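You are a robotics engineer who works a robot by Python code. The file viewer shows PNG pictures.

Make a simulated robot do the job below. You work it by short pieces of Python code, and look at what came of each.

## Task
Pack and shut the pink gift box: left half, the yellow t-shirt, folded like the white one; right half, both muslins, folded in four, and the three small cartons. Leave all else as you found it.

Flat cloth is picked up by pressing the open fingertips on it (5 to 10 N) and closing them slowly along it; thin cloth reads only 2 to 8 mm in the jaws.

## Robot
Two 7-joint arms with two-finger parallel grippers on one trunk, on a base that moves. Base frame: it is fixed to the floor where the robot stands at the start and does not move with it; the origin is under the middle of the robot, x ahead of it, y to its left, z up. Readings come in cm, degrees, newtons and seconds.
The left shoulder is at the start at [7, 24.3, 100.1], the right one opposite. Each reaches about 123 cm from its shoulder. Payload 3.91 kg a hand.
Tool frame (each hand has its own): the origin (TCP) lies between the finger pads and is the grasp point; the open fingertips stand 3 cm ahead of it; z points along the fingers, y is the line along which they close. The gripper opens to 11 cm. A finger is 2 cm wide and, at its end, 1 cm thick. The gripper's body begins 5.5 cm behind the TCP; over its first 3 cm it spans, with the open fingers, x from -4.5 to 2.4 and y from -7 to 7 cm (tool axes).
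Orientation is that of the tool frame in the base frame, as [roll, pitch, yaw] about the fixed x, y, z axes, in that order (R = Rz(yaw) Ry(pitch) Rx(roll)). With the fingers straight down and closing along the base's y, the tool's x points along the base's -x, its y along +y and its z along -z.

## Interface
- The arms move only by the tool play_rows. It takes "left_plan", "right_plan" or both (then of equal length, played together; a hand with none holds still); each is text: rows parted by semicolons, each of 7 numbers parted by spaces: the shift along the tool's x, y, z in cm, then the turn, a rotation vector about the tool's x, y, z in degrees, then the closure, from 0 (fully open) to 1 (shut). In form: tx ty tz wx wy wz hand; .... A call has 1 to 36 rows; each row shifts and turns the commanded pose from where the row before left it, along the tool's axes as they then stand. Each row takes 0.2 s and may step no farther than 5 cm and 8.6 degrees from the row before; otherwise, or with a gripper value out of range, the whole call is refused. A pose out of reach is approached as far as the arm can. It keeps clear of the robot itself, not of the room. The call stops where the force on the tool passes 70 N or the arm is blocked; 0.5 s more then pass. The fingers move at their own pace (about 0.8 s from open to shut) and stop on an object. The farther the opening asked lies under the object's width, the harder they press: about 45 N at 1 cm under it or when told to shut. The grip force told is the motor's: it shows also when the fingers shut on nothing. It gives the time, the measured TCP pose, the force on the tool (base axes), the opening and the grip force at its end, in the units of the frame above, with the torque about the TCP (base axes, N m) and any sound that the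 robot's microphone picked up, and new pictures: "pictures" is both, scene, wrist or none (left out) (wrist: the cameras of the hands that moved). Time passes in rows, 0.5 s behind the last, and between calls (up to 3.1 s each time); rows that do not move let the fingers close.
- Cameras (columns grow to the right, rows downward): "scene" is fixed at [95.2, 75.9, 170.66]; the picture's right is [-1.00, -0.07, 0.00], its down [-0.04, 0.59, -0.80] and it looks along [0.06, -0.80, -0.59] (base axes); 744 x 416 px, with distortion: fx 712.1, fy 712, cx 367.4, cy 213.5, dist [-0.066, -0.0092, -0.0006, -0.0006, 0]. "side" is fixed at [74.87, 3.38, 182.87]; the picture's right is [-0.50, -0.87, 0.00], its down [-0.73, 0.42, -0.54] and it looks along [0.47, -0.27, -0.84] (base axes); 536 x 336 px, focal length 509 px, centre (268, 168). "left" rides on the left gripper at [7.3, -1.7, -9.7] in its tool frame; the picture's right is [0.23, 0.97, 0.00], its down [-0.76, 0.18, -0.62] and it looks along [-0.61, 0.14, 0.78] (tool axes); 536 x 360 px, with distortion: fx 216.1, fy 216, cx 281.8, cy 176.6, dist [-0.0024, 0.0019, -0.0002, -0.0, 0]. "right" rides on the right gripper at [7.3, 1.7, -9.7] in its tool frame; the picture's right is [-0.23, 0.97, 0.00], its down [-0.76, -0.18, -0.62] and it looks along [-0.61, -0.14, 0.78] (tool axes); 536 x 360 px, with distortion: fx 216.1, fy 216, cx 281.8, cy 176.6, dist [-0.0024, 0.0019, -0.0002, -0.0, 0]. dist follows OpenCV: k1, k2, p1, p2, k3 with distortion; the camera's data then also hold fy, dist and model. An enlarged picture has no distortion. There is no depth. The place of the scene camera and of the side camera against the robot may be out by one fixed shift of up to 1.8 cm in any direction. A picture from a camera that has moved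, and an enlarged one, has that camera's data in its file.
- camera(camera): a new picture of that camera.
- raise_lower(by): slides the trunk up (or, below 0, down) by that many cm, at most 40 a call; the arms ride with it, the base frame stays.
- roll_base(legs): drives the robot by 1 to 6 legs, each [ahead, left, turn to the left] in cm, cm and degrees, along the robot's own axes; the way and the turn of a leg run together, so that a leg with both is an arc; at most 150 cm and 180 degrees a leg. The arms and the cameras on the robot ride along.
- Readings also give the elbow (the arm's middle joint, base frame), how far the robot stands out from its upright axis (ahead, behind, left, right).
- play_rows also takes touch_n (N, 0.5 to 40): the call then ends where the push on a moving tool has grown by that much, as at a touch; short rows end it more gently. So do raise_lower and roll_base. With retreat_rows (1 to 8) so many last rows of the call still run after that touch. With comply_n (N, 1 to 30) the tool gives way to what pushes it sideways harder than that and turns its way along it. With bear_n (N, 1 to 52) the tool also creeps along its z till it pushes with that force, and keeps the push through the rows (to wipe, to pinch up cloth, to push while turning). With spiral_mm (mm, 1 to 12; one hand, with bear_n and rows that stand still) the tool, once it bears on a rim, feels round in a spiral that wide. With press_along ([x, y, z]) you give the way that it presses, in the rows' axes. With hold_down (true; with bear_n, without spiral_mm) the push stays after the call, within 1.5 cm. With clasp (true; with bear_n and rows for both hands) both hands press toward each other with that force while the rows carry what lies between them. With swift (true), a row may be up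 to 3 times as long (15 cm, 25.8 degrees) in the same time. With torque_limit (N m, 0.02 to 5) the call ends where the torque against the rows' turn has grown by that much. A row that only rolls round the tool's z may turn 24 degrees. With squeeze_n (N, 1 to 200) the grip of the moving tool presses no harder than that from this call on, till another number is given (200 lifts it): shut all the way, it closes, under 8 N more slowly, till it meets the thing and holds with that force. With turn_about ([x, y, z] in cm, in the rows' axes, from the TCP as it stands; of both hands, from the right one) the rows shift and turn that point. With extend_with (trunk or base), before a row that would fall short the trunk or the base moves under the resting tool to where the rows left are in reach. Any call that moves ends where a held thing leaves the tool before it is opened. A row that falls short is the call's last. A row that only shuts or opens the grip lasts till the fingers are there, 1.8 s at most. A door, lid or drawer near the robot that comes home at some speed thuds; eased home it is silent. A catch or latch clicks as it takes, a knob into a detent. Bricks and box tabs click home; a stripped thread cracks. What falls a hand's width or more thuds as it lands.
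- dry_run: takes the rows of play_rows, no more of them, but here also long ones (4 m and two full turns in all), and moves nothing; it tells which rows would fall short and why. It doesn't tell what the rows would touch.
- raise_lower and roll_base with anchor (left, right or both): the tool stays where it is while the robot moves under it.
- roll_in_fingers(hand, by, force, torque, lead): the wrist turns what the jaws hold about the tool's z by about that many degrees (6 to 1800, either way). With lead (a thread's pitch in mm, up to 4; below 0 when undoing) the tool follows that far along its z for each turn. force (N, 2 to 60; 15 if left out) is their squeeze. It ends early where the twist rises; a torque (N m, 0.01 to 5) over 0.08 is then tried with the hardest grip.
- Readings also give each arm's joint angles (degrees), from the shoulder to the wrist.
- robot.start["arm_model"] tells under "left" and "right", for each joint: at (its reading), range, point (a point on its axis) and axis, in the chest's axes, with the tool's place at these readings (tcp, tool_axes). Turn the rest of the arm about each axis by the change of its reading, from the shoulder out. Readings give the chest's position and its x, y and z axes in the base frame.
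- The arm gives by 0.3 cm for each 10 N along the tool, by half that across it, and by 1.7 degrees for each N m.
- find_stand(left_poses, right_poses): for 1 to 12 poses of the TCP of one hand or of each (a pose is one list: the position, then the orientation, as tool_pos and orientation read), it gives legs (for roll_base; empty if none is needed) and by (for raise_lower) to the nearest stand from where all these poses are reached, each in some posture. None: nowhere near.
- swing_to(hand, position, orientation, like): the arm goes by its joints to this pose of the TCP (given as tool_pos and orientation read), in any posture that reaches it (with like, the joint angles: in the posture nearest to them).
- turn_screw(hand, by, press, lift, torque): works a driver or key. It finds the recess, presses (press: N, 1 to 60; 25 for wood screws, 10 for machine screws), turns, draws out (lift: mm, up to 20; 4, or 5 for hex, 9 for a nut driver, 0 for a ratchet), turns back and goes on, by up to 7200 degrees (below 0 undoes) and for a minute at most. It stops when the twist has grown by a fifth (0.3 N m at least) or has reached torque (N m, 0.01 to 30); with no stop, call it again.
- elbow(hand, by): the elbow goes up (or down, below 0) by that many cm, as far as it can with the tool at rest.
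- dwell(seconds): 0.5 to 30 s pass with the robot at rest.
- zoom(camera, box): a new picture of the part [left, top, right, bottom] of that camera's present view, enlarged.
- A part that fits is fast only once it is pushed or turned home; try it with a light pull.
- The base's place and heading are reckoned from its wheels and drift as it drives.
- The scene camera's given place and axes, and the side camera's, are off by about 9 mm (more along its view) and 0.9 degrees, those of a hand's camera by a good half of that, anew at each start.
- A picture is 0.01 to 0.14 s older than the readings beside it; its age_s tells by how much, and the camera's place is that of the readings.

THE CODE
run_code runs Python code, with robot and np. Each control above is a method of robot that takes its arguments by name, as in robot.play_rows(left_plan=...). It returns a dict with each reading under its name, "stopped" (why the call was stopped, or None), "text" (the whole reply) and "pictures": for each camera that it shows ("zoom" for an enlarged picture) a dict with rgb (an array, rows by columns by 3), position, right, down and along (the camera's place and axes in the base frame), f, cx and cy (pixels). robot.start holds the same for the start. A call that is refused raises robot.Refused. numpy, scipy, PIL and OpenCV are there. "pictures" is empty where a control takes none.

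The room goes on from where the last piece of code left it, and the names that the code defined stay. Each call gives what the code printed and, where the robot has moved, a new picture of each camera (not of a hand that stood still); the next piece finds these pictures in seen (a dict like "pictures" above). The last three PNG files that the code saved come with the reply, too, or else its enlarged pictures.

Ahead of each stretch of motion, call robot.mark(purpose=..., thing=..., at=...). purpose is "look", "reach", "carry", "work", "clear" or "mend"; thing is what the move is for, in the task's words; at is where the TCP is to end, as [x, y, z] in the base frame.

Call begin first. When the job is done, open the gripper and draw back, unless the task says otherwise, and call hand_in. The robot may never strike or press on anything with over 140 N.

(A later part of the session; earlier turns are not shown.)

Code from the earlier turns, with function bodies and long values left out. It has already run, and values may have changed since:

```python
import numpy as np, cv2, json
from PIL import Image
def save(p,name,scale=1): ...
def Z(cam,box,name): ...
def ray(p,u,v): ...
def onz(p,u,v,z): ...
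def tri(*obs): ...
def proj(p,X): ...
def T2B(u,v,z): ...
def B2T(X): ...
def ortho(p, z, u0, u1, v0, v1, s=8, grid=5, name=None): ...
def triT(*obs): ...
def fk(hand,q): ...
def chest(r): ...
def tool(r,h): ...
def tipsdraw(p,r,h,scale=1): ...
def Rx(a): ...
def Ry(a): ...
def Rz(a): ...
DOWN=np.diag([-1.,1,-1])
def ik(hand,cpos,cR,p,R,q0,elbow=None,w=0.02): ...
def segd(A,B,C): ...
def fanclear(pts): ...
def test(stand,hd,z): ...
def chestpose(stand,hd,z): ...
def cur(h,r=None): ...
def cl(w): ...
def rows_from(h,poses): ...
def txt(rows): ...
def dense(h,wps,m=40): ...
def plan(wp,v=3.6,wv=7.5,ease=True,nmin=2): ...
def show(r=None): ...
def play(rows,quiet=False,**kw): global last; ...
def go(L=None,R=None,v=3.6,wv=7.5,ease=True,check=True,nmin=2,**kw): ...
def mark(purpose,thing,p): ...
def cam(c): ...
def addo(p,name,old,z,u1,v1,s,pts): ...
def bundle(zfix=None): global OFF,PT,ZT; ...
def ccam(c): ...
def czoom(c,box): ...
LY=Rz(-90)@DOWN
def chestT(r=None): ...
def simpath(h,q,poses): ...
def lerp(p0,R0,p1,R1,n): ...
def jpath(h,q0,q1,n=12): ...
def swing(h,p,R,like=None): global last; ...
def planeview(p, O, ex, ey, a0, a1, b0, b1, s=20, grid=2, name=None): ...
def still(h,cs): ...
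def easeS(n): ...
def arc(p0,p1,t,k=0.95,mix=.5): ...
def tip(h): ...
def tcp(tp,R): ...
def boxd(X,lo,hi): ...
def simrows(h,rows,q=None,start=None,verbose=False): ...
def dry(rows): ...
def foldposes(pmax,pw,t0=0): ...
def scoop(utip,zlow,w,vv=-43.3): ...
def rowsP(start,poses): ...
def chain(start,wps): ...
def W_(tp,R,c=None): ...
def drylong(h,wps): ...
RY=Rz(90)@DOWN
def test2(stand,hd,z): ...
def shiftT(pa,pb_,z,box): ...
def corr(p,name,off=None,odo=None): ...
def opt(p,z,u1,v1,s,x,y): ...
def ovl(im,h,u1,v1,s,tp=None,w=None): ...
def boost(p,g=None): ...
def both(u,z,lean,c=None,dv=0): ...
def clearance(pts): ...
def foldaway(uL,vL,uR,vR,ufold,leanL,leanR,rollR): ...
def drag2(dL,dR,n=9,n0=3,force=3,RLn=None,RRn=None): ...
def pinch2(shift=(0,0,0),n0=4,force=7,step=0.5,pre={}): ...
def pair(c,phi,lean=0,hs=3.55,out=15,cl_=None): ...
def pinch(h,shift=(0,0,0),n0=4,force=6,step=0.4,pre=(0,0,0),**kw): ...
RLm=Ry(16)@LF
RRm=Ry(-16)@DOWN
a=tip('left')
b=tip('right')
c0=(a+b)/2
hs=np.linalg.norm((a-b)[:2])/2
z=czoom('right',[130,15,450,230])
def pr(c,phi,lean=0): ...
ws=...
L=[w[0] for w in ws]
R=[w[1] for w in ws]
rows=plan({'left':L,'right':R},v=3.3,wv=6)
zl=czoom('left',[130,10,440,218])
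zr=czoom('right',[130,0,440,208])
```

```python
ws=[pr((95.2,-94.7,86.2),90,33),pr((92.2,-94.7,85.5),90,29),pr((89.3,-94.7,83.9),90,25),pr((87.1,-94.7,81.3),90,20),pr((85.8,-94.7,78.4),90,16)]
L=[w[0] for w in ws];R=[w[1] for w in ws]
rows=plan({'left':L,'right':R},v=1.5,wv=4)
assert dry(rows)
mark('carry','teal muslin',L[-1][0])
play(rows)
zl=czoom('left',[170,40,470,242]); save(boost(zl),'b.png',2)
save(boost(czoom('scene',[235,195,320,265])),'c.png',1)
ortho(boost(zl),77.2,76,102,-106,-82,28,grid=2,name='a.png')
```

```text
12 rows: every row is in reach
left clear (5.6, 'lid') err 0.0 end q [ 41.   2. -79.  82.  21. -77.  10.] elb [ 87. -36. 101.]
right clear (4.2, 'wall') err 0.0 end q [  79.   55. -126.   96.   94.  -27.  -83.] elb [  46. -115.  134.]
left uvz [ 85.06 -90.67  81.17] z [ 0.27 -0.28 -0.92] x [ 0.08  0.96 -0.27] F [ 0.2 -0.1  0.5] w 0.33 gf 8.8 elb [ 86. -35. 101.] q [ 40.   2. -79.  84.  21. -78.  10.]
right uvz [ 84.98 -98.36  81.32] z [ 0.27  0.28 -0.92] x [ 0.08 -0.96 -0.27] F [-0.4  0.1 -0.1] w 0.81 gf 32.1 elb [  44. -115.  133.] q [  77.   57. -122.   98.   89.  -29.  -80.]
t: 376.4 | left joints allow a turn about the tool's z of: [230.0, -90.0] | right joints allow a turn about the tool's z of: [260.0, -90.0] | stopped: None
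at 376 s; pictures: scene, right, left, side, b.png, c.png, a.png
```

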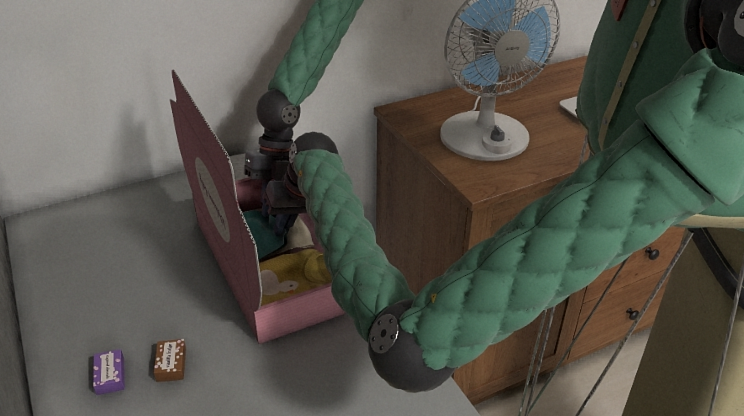

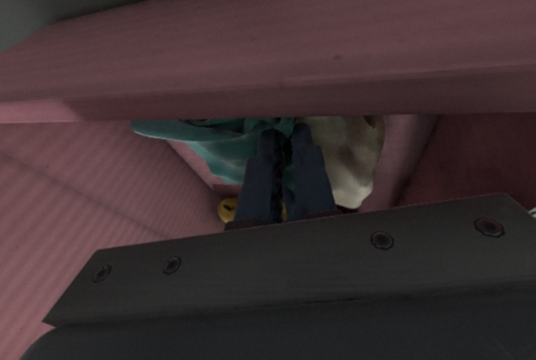

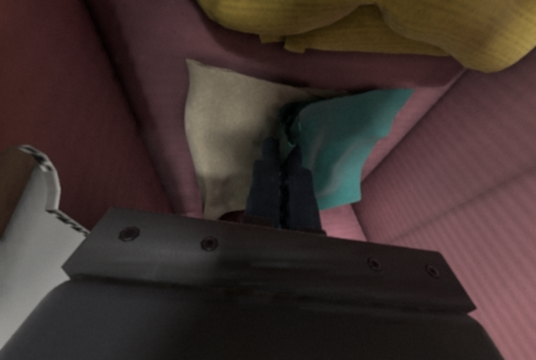

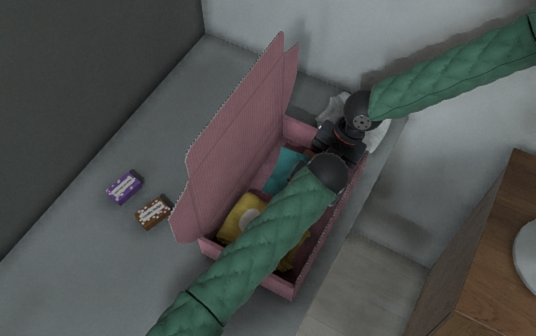

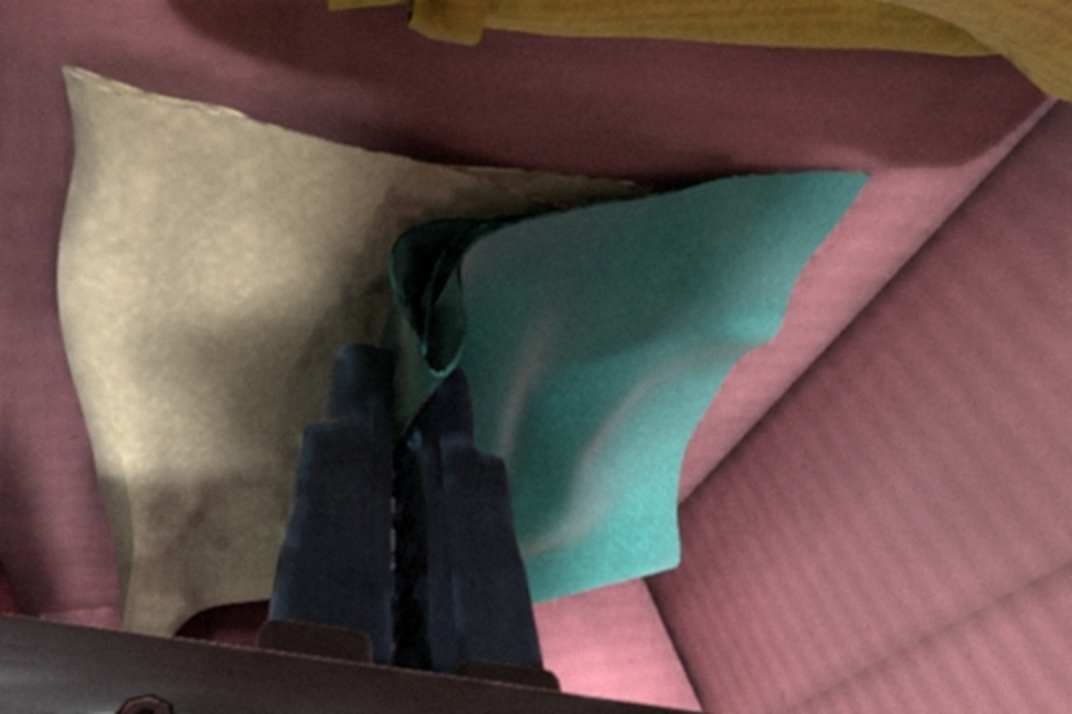

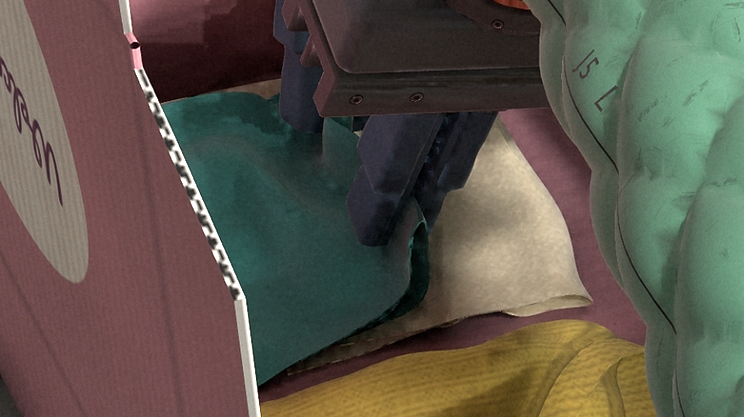

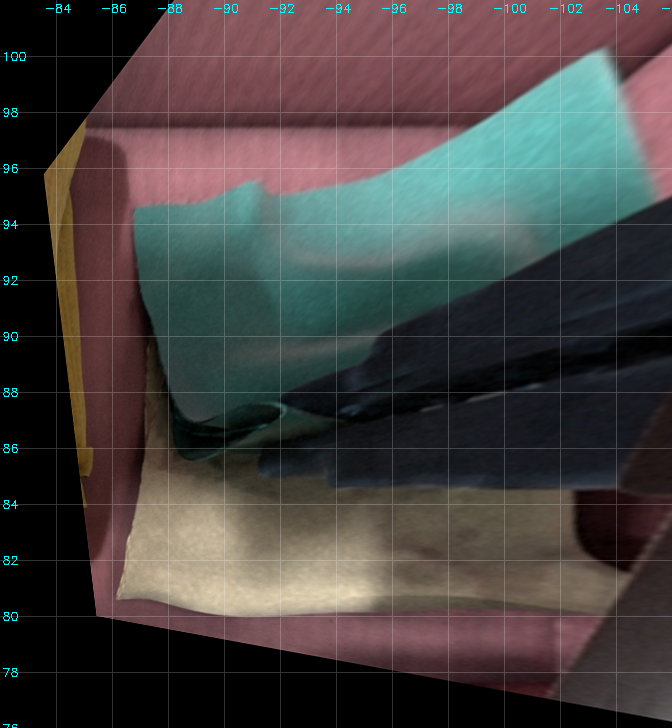

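```python
zr=czoom('right',[120,95,320,215]); save(boost(zr,3),'a.png',2)
zd=czoom('side',[250,130,330,205]);save(boost(zd),'b.png',2)
```

```text
at 376 s; pictures: a.png, b.png
```

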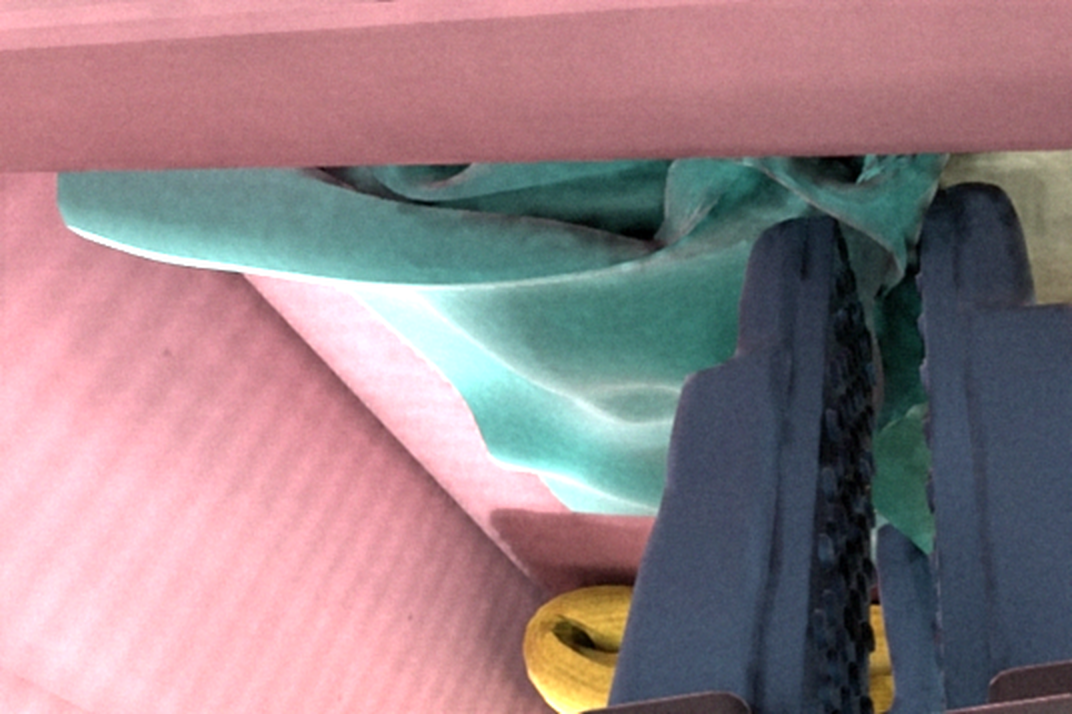

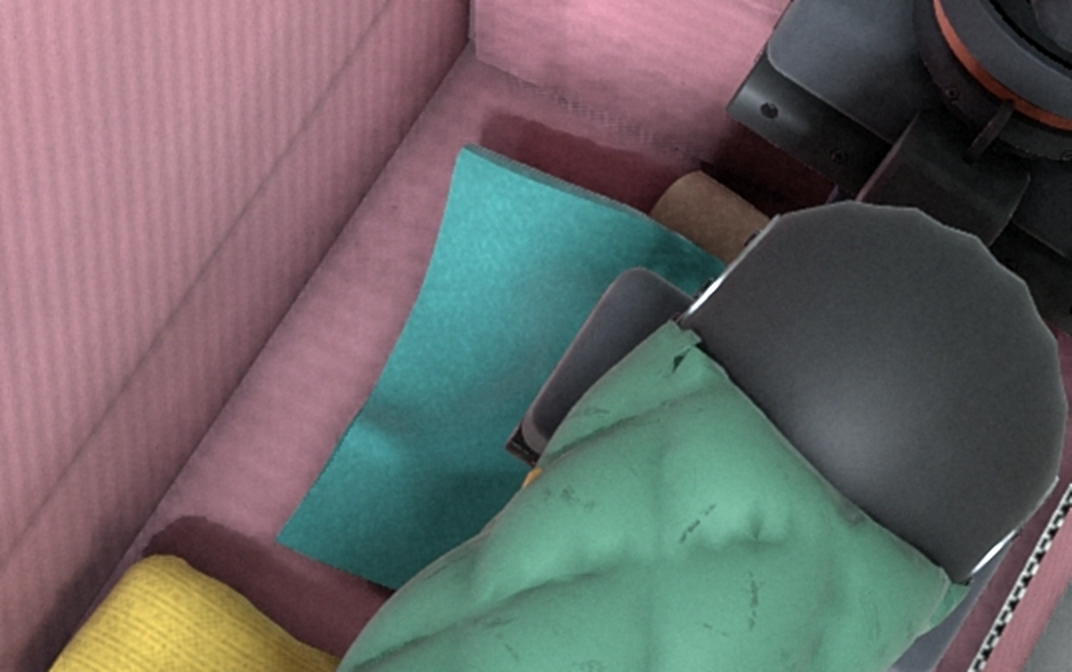

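```python
a=tip('left');Ra=cur('left')[1];b=tip('right');Rb=cur('right')[1];c2=cl(2.2)
L=[W_(a+[-1.3,0,-.25],Ry(2)@Ra,c2),W_(a+[-3.7,0,-.25],Ry(7)@Ra,c2),W_(a+[-3.5,.2,2.2],Ry(7)@Ra,c2),W_(a+[-2,1.5,7],Ry(7)@Ra,c2)]
R=[W_(b+[-1.3,0,-.25],Ry(2)@Rb,c2),W_(b+[-3.7,0,-.25],Ry(7)@Rb,c2),W_(b+[-3.5,0,2.2],Ry(7)@Rb,c2),W_(b+[-2,1,7],Ry(7)@Rb,c2)]
r1=plan({'left':L,'right':R},v=1.6,wv=4)
r1={h:np.vstack([[[0,0,0,0,0,0,c2]]*2,r]) for h,r in r1.items()}
assert dry(r1)
mark('clear','teal muslin',L[-1][0])
play(r1)
zl=czoom('left',[170,20,470,222]);zr=czoom('right',[100,10,400,212])
save(boost(zl),'b.png',2);save(boost(zr),'c.png',2)
Image.fromarray(np.hstack([ortho(boost(zl),77.5,76,100,-106,-82,22,grid=2),ortho(boost(zr),77.5,76,100,-106,-82,22,grid=2)])).save('a.png')
```

```text
11 rows: every row is in reach
left clear (9.4, 'lid') err 0.0 end q [ 41.   4. -75.  91.  29. -84.  10.] elb [ 88. -35. 102.]
right clear (3.8, 'wall') err 0.0 end q [  83.   59. -122.  103.   92.  -40.  -78.] elb [  43. -116.  136.]
left uvz [ 83.39 -89.21  88.23] z [ 0.15 -0.27 -0.95] x [ 0.05  0.96 -0.27] F [-0.1 -0.1  0.1] w 2.22 gf 0.0 elb [ 88. -34. 102.] q [ 42.   4. -75.  92.  29. -84.  10.]
right uvz [ 83.45 -97.32  88.45] z [ 0.15  0.27 -0.95] x [ 0.04 -0.96 -0.27] F [-0.1  0.2  0. ] w 2.19 gf 0.1 elb [  42. -116.  137.] q [  84.   60. -123.  105.   91.  -40.  -76.]
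t: 379.3 | left joints allow a turn about the tool's z of: [230.0, -90.0] | right joints allow a turn about the tool's z of: [250.0, -90.0] | stopped: None
at 379 s; pictures: scene, right, left, side, b.png, c.png, a.png
```

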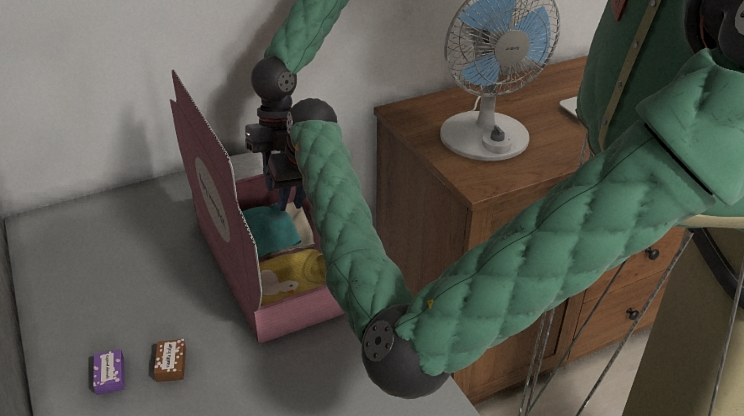

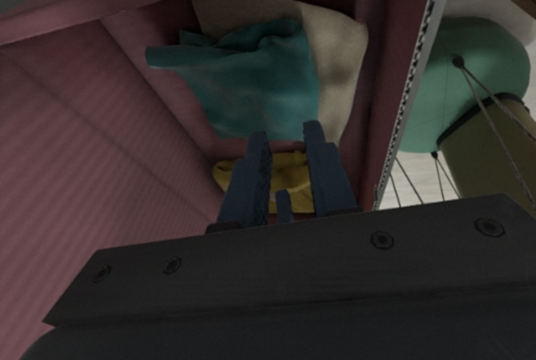

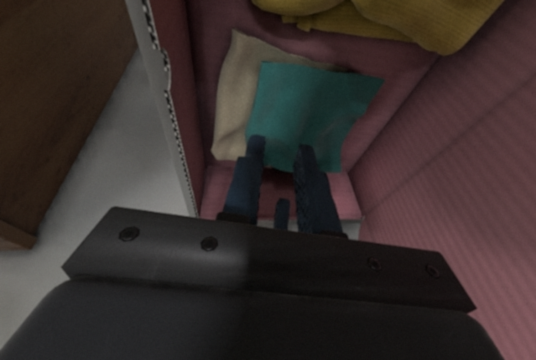

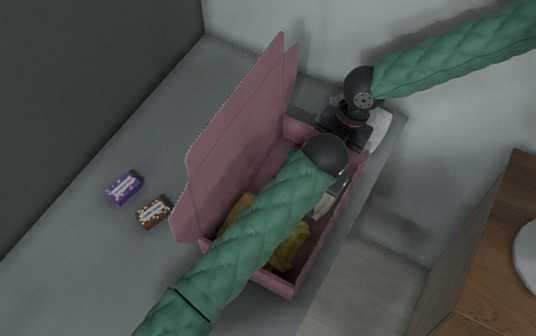

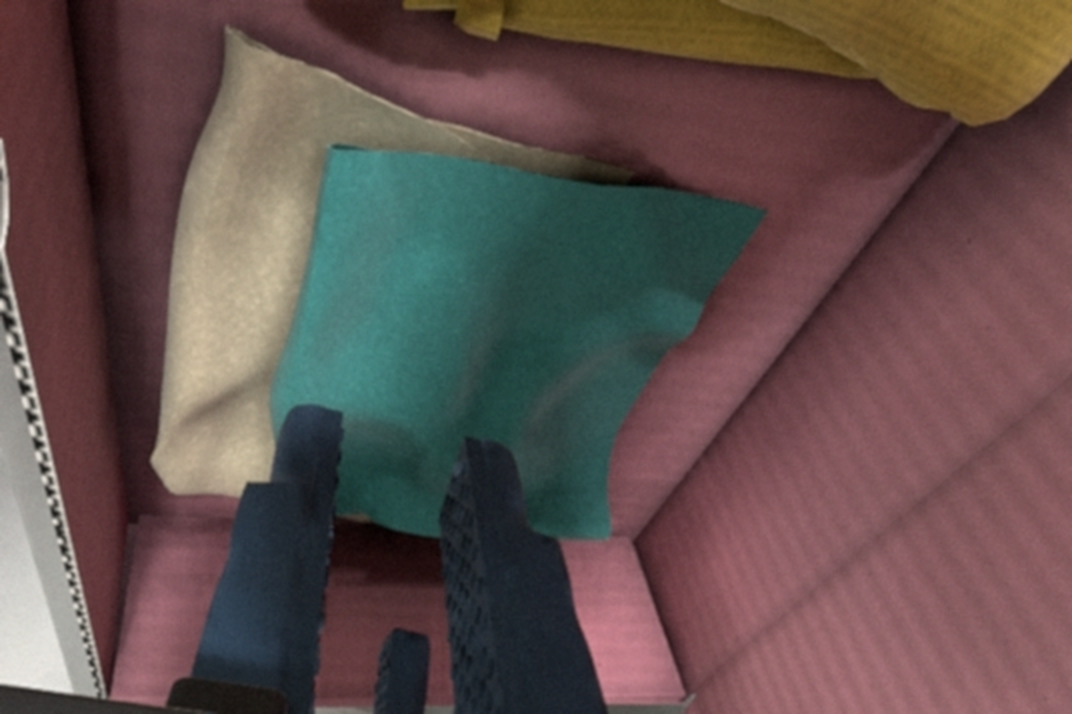

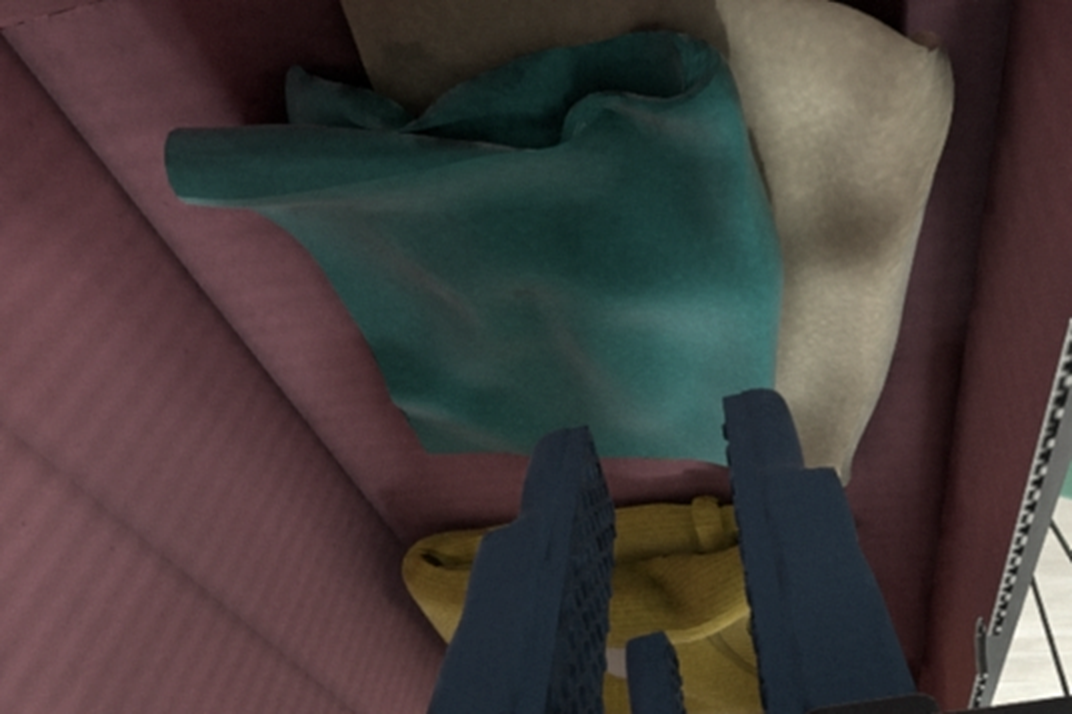

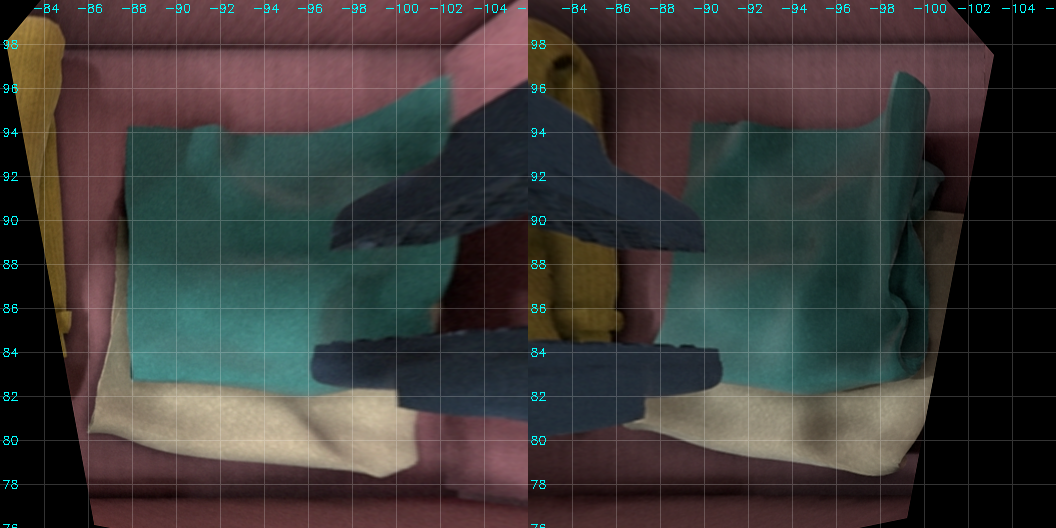

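```python
zd=czoom('side',[95,160,185,240]);zs=czoom('scene',[80,325,200,405])
Image.fromarray(np.hstack([ortho(boost(zd),78.4,108,131,-78,-62,30,grid=1),ortho(boost(zs),78.4,108,131,-78,-62,30,grid=1)])).save('a.png')
save(boost(zd),'b.png',2);save(boost(zs),'c.png',1.5)
```

```text
at 379 s; pictures: a.png, b.png, c.png
```

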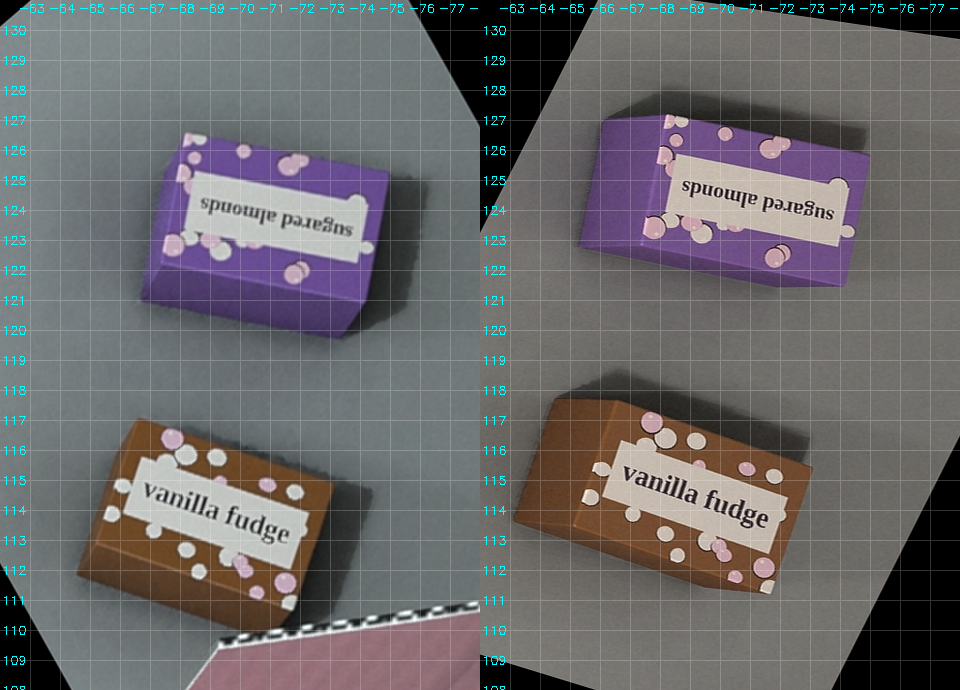

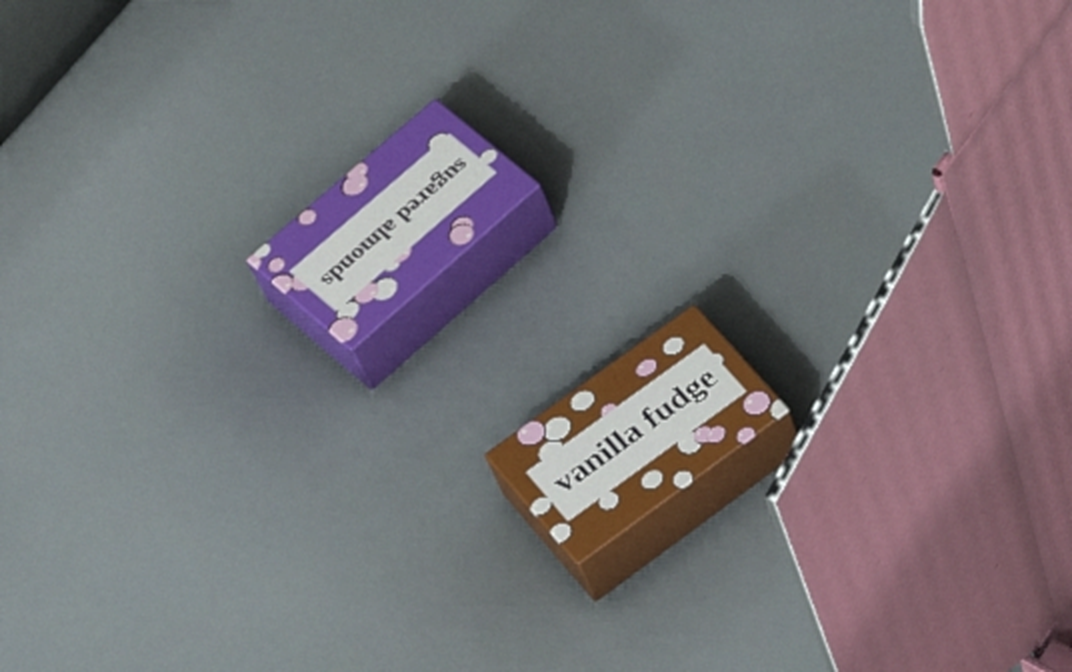

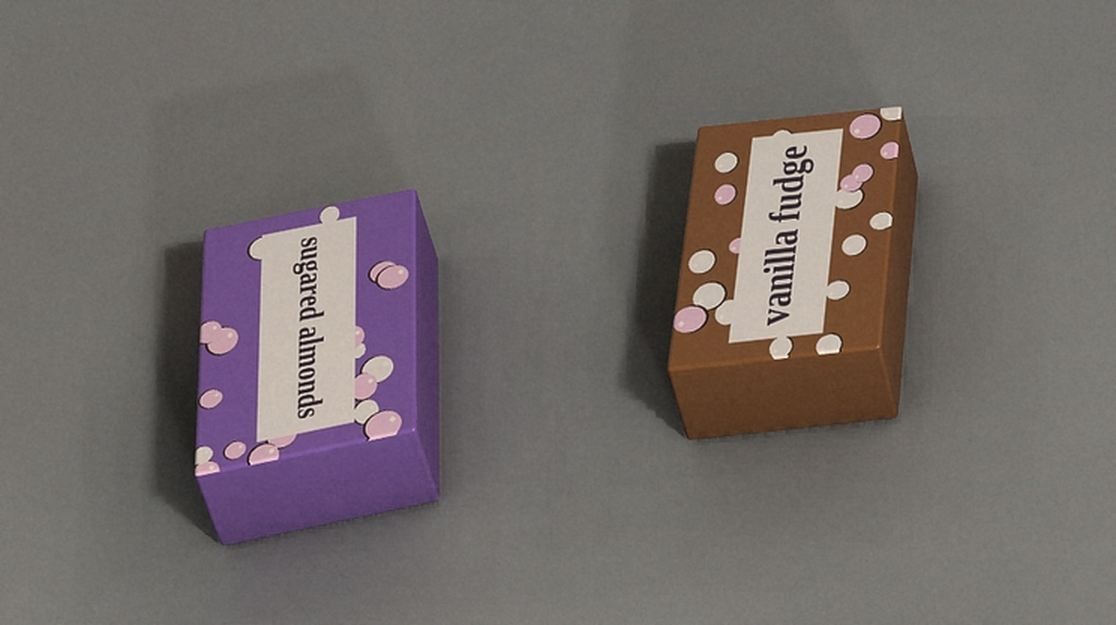

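```python
RG=Rz(8)@Ry(-15)@DOWN;gC=np.array([114.6,-25.3,76.6])
RD=Ry(-10)@Rx(10)@RY;b=tip('right');Rb=cur('right')[1]
L=[W_((84.5,-84,90),Ry(-10)@Rx(-12)@Rz(5)@LY,cl(5)),W_((86,-66,92),Ry(-10)@Rx(-8)@Rz(35)@LY,cl(8.8)),W_((92,-45,91),Ry(-13)@Rx(-3)@Rz(72)@LY,cl(8.8)),W_((106,-29,87),RG,cl(8.8)),W_(gC-6*RG[:,2],RG,cl(8.8))]
R=[W_(b,Rb),W_(b+[1,0,-2.5],Ry(-10)@Rx(13)@RY),W_((86,-96.3,80),RD),W_((86.3,-96.3,78.3),RD),W_((86.3,-96.3,77.4),RD)]
rows=plan({'left':L,'right':R},v=4.2,wv=7.5)
assert dry(rows)
mark('reach','green carton',L[-1][0])
play(rows)
zl=czoom('left',[150,20,420,200]);im=ortho(boost(zl),78.4,108,122,-34,-17,40,grid=1);ovl(im,'left',122,-17,40,tp=gC);Image.fromarray(im).save('a.png')
zd=czoom('side',[205,110,375,290]);im=ortho(boost(zd),77,74,102,-108,-64,22,grid=2,name='b.png')
```

```text
21 rows: every row is in reach
left clear (7.7, 'bottles') err 0.0 end q [  7.  50. -28. 110.  33. -83.  67.] elb [ 79.  15. 107.]
right clear (3.9, 'wall') err 0.0 end q [  79.   52. -125.   97.   81.  -35.  -68.] elb [  49. -114.  133.]
left uvz [112.24 -25.67  85.03] z [ 0.26  0.03 -0.97] x [-0.96 -0.13 -0.26] F [ 0.1 -0.2  0.2] w 8.82 gf 0.1 elb [ 79.  15. 107.] q [  7.  51. -28. 111.  33. -83.  68.]
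right uvz [ 85.75 -96.82  80.27] z [ 0.17  0.18 -0.97] x [ 0.03 -0.98 -0.18] F [-0.2  1.5  2.8] w 2.19 gf 0.1 elb [  47. -114.  132.] q [  76.   54. -121.   98.   80.  -37.  -69.]
t: 384.5 | left joints allow a turn about the tool's z of: [260.0, -160.0] | right joints allow a turn about the tool's z of: [240.0, -100.0] | stopped: None
at 385 s; pictures: scene, right, left, side, a.png, b.png
```

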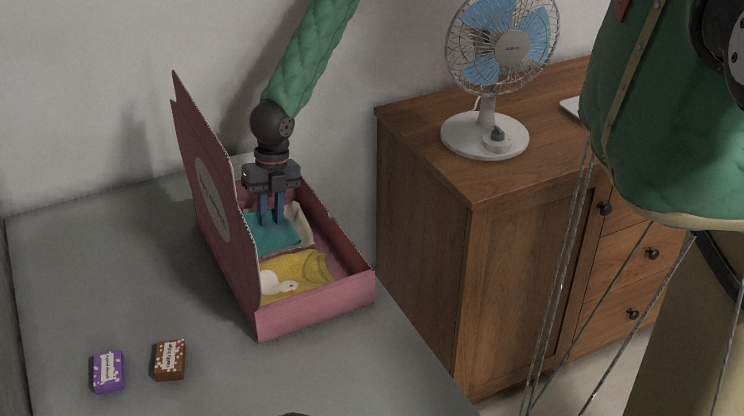

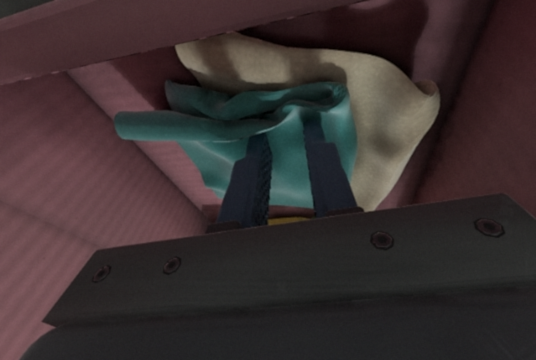

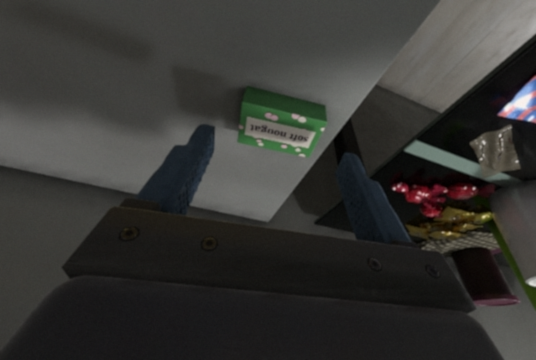

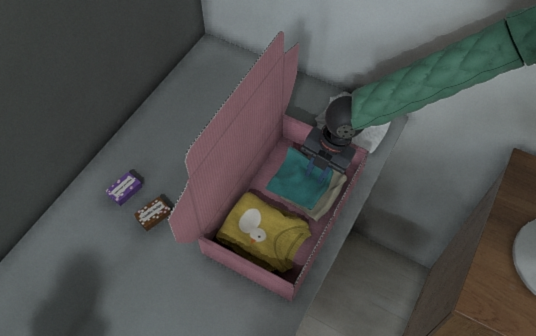

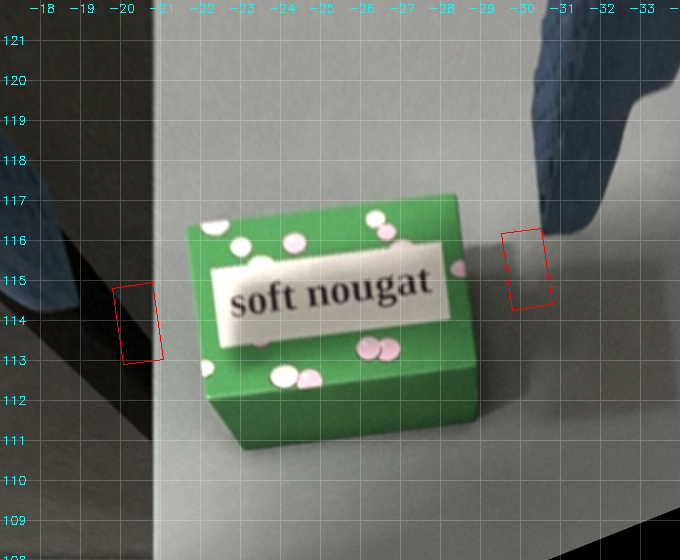

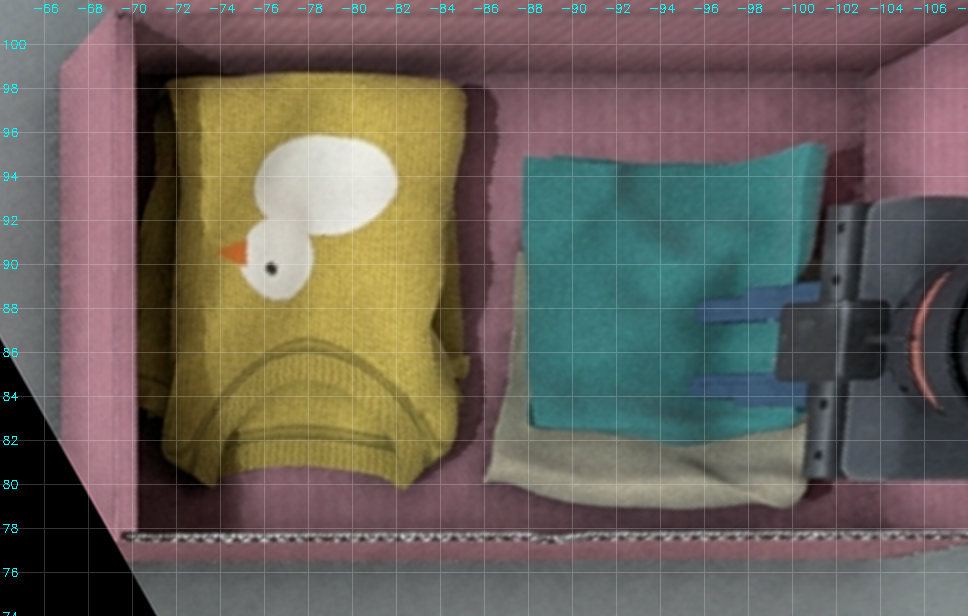

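```python
mark('work','muslins',cur('right')[0]+[2.2,0,0])
drag2(None,(2.2,0,0),n=5,n0=1,force=2.5)
zd=czoom('side',[205,110,375,290]);im=ortho(boost(zd),77,74,102,-108,-64,22,grid=2,name='b.png')
zr=czoom('right',[90,10,450,252]);save(boost(zr),'a.png',2)
```

```text
6 rows: every row is in reach
right clear (6.2, 'wall') err 0.0 end q [  75.   51. -120.   94.   84.  -37.  -72.] elb [  49. -113.  131.]
left uvz [112.23 -25.67  85.  ] z [ 0.26  0.03 -0.97] x [-0.96 -0.13 -0.26] F [ 0.4 -0.1  0.1] w 8.82 gf 0.1 elb [ 79.  15. 107.] q [  7.  51. -28. 111.  33. -83.  68.]
right uvz [ 87.93 -96.9   80.34] z [ 0.17  0.18 -0.97] x [ 0.03 -0.98 -0.18] F [-0.8  0.2  0.4] w 2.19 gf 0.1 elb [  48. -114.  132.] q [  76.   52. -120.   95.   82.  -37.  -70.]
t: 386.5 | right joints allow a turn about the tool's z of: [240.0, -100.0] | stopped: None
at 387 s; pictures: scene, right, side, b.png, a.png
```

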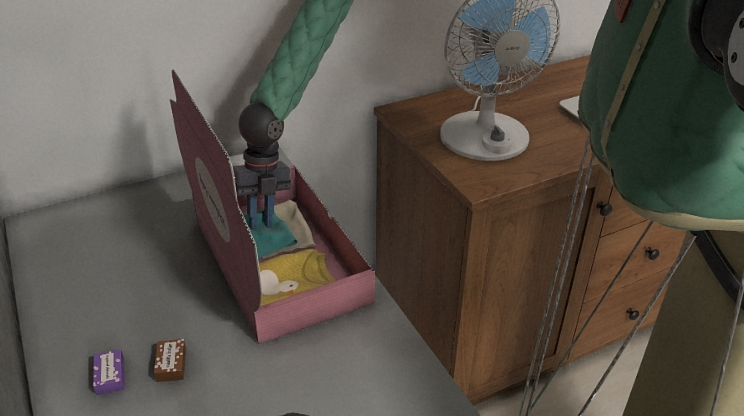

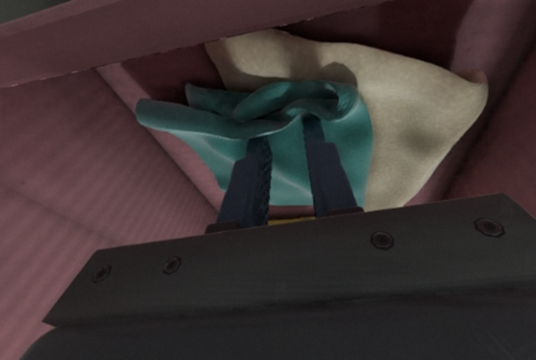

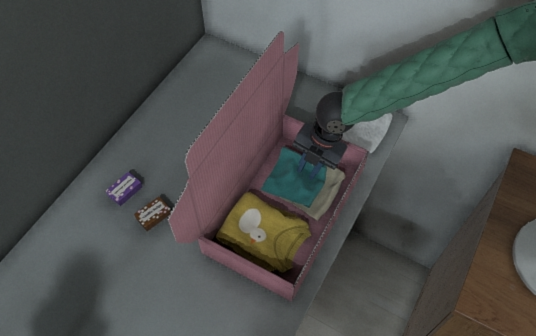

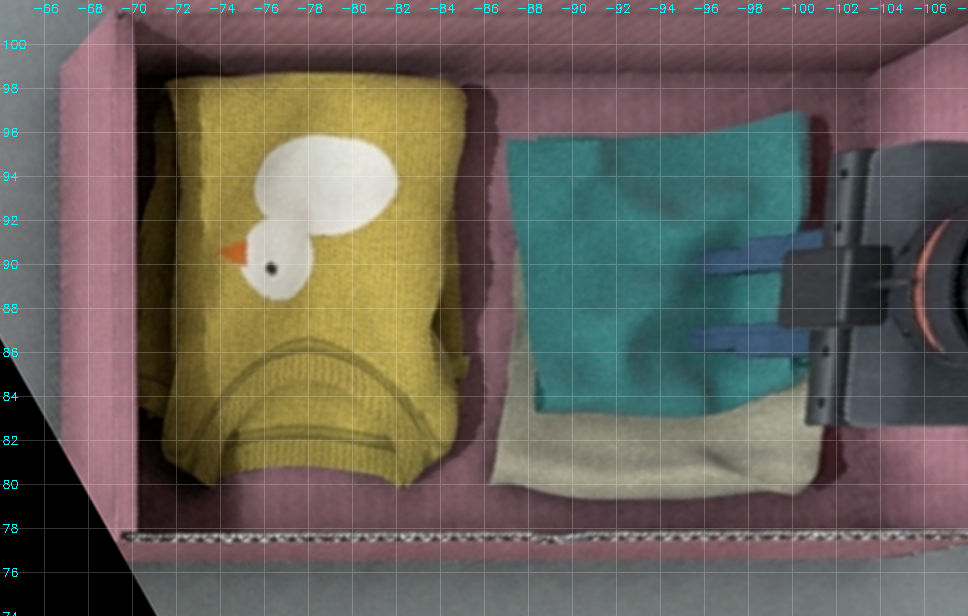

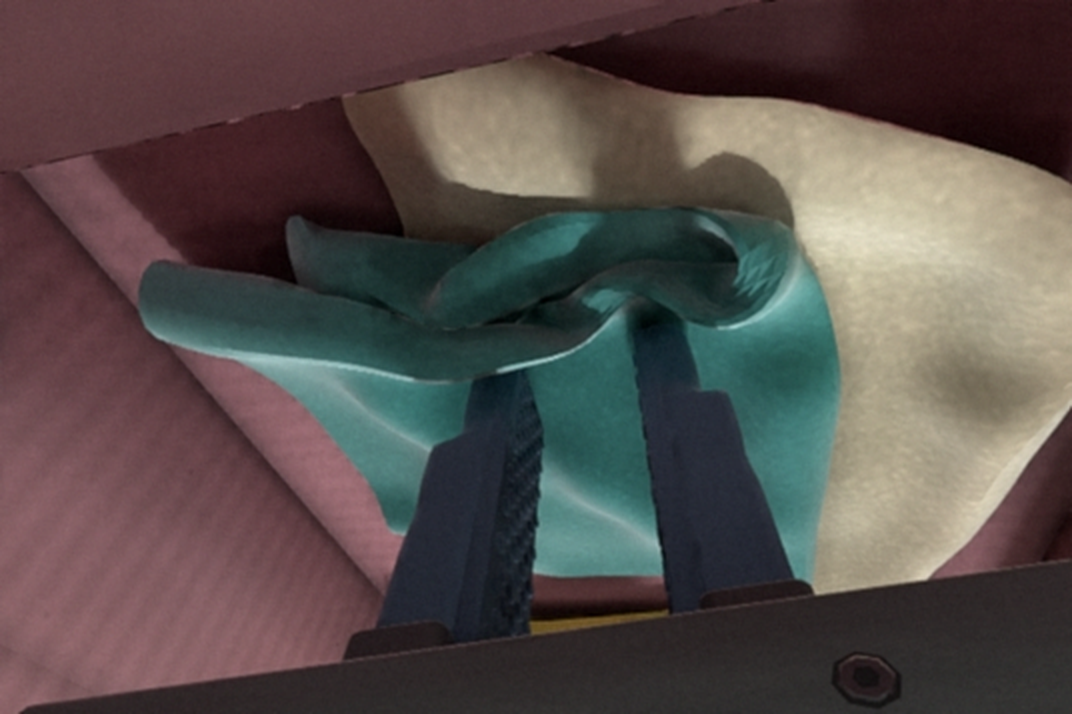

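```python
zd=czoom('side',[160,20,330,260]);save(boost(zd),'a.png',2.2)
zs=czoom('scene',[150,55,290,350]);save(boost(zs),'b.png',1.6)
print(zd['rgb'].shape,zs['rgb'].shape)
```

```text
(336, 536, 3) (417, 744, 3)
at 387 s; pictures: a.png, b.png
```

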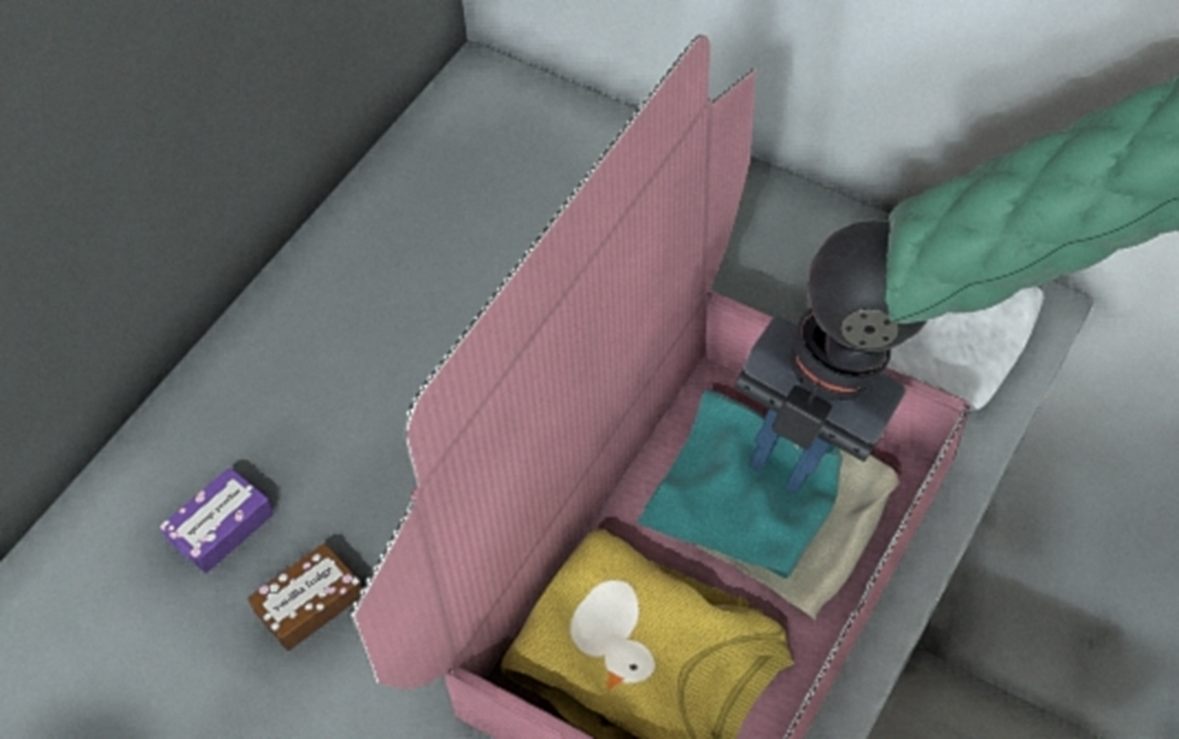

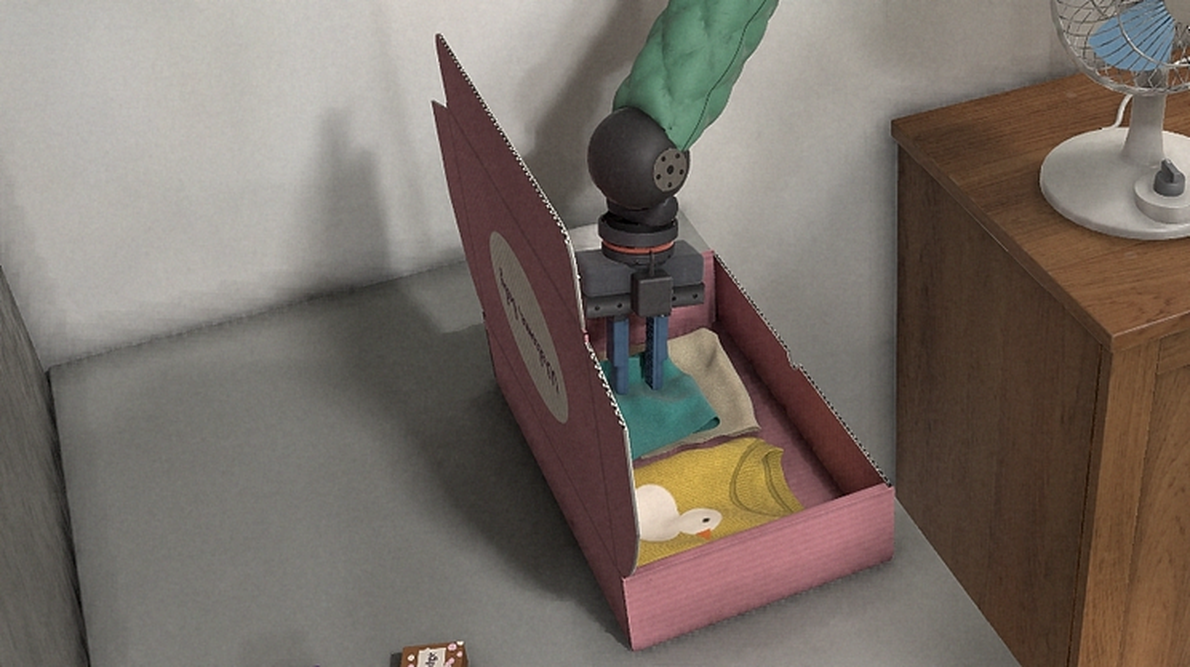

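```python
a,b=2.2,1.6
P={'wingR top outer':((753,69),(434,101)),'flapL crease end':((418,483),(586,335)),'wingL top outer':((355,616),(627,431)),'box back-left top':((447,675),(623,581)),'box front-right top':((968,405),(714,252)),'flap top right':((703,36),(440,35)),'cube bottom L':((777,428),(634,314)),'cube bottom R':((810,448),(668,312))}
for k,(p,q) in P.items(): print(k,triT((zd,p[0]/a,p[1]/a),(zs,q[0]/b,q[1]/b)))
p,R=cur('right')
for k in('cube bottom L','cube bottom R'):
    X=triT((zd,P[k][0][0]/a,P[k][0][1]/a),(zs,P[k][1][0]/b,P[k][1][1]/b))[0];print(np.round(R.T@(X-p),1))
z1=czoom('side',[250,20,330,130]);z2=czoom('side',[160,140,230,255])
i1=planeview(boost(zd),(99.1,0,0),(0,-1,0),(0,0,1),58,116,80,116,s=18,grid=2,name='a.png')
```

```text
wingR top outer (array([  99.2, -110.6,  102.6]), [0.02, 0.02])
flapL crease end (array([ 99.3, -69.2, 105.2]), [0.15, 0.15])
wingL top outer (array([ 99.1, -61.7, 102.2]), [0.16, 0.16])
box back-left top (array([ 99.3, -67.3,  83.2]), [0.22, 0.22])
box front-right top (array([  76.8, -104.9,   83.5]), [0.11, 0.11])
flap top right (array([  99.1, -102.5,  112.4]), [0.05, 0.05])
cube bottom L (array([ 88.1, -94.6,  86.3]), [0.3, 0.3])
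cube bottom R (array([ 85.2, -94.3,  85.9]), [0.12, 0.12])
[-3.3 -1.2 -5.3]
[-3.6  1.7 -5.4]
at 387 s; pictures: a.png
```

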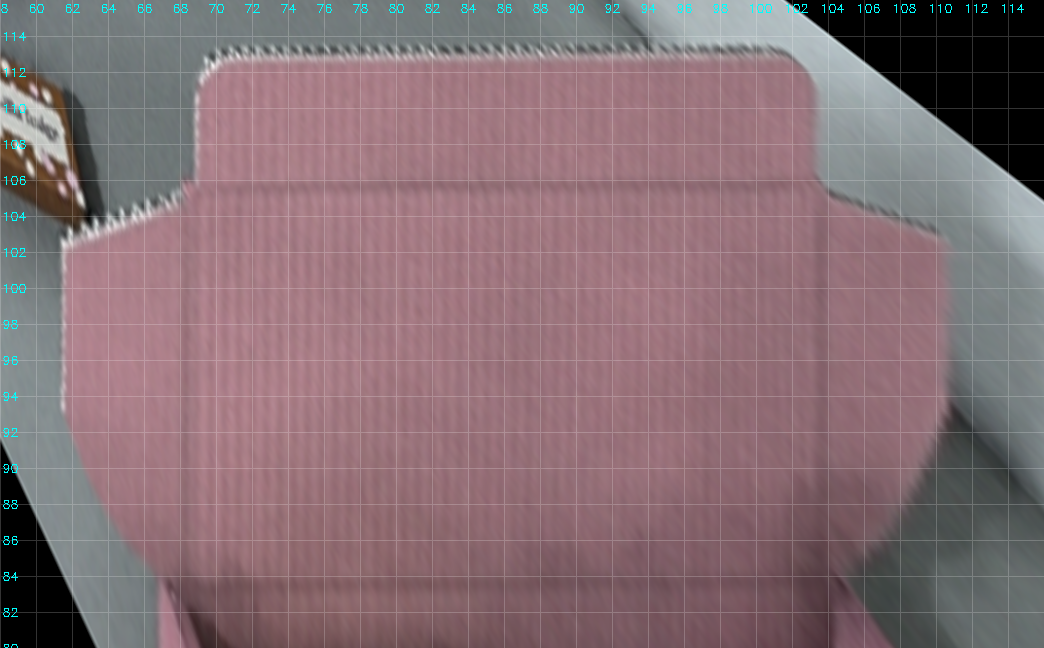

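```python
gC=np.array([114.6,-25.3,76.7]);RG=Rz(7.5)@Ry(-15)@DOWN
b=tip('right');Rb=cur('right')[1]
RPK=Ry(-15)@Rx(0)@RY
L=[W_(tip('left')+[0,0,0],RG,cl(8.8)),W_(gC-3.5*RG[:,2],RG,cl(8.8)),W_(gC-1.5*RG[:,2],RG,cl(8.8)),W_(gC,RG,cl(8.8))]
R=[W_(b+[-.3,0,3],Rb),W_((87.5,-99,89),Ry(-12)@Rx(7)@RY),W_((88,-106,99),Ry(-14)@Rx(3)@RY),W_((90,-112,105),RPK)]
rows=plan({'left':L,'right':R},v=3.6,wv=7)
print(dry(rows))
```

```text
12 rows: every row is in reach
left clear (6.9, 'bottles') err 0.0 end q [  8.  48. -30. 104.  31. -78.  65.] elb [ 79.  13. 105.]
right clear (3.7, 'wall') err 0.0 end q [  96.   66. -115.  101.   86.  -55.  -79.] elb [  37. -116.  143.]
True
at 387 s; pictures: scene, side
```

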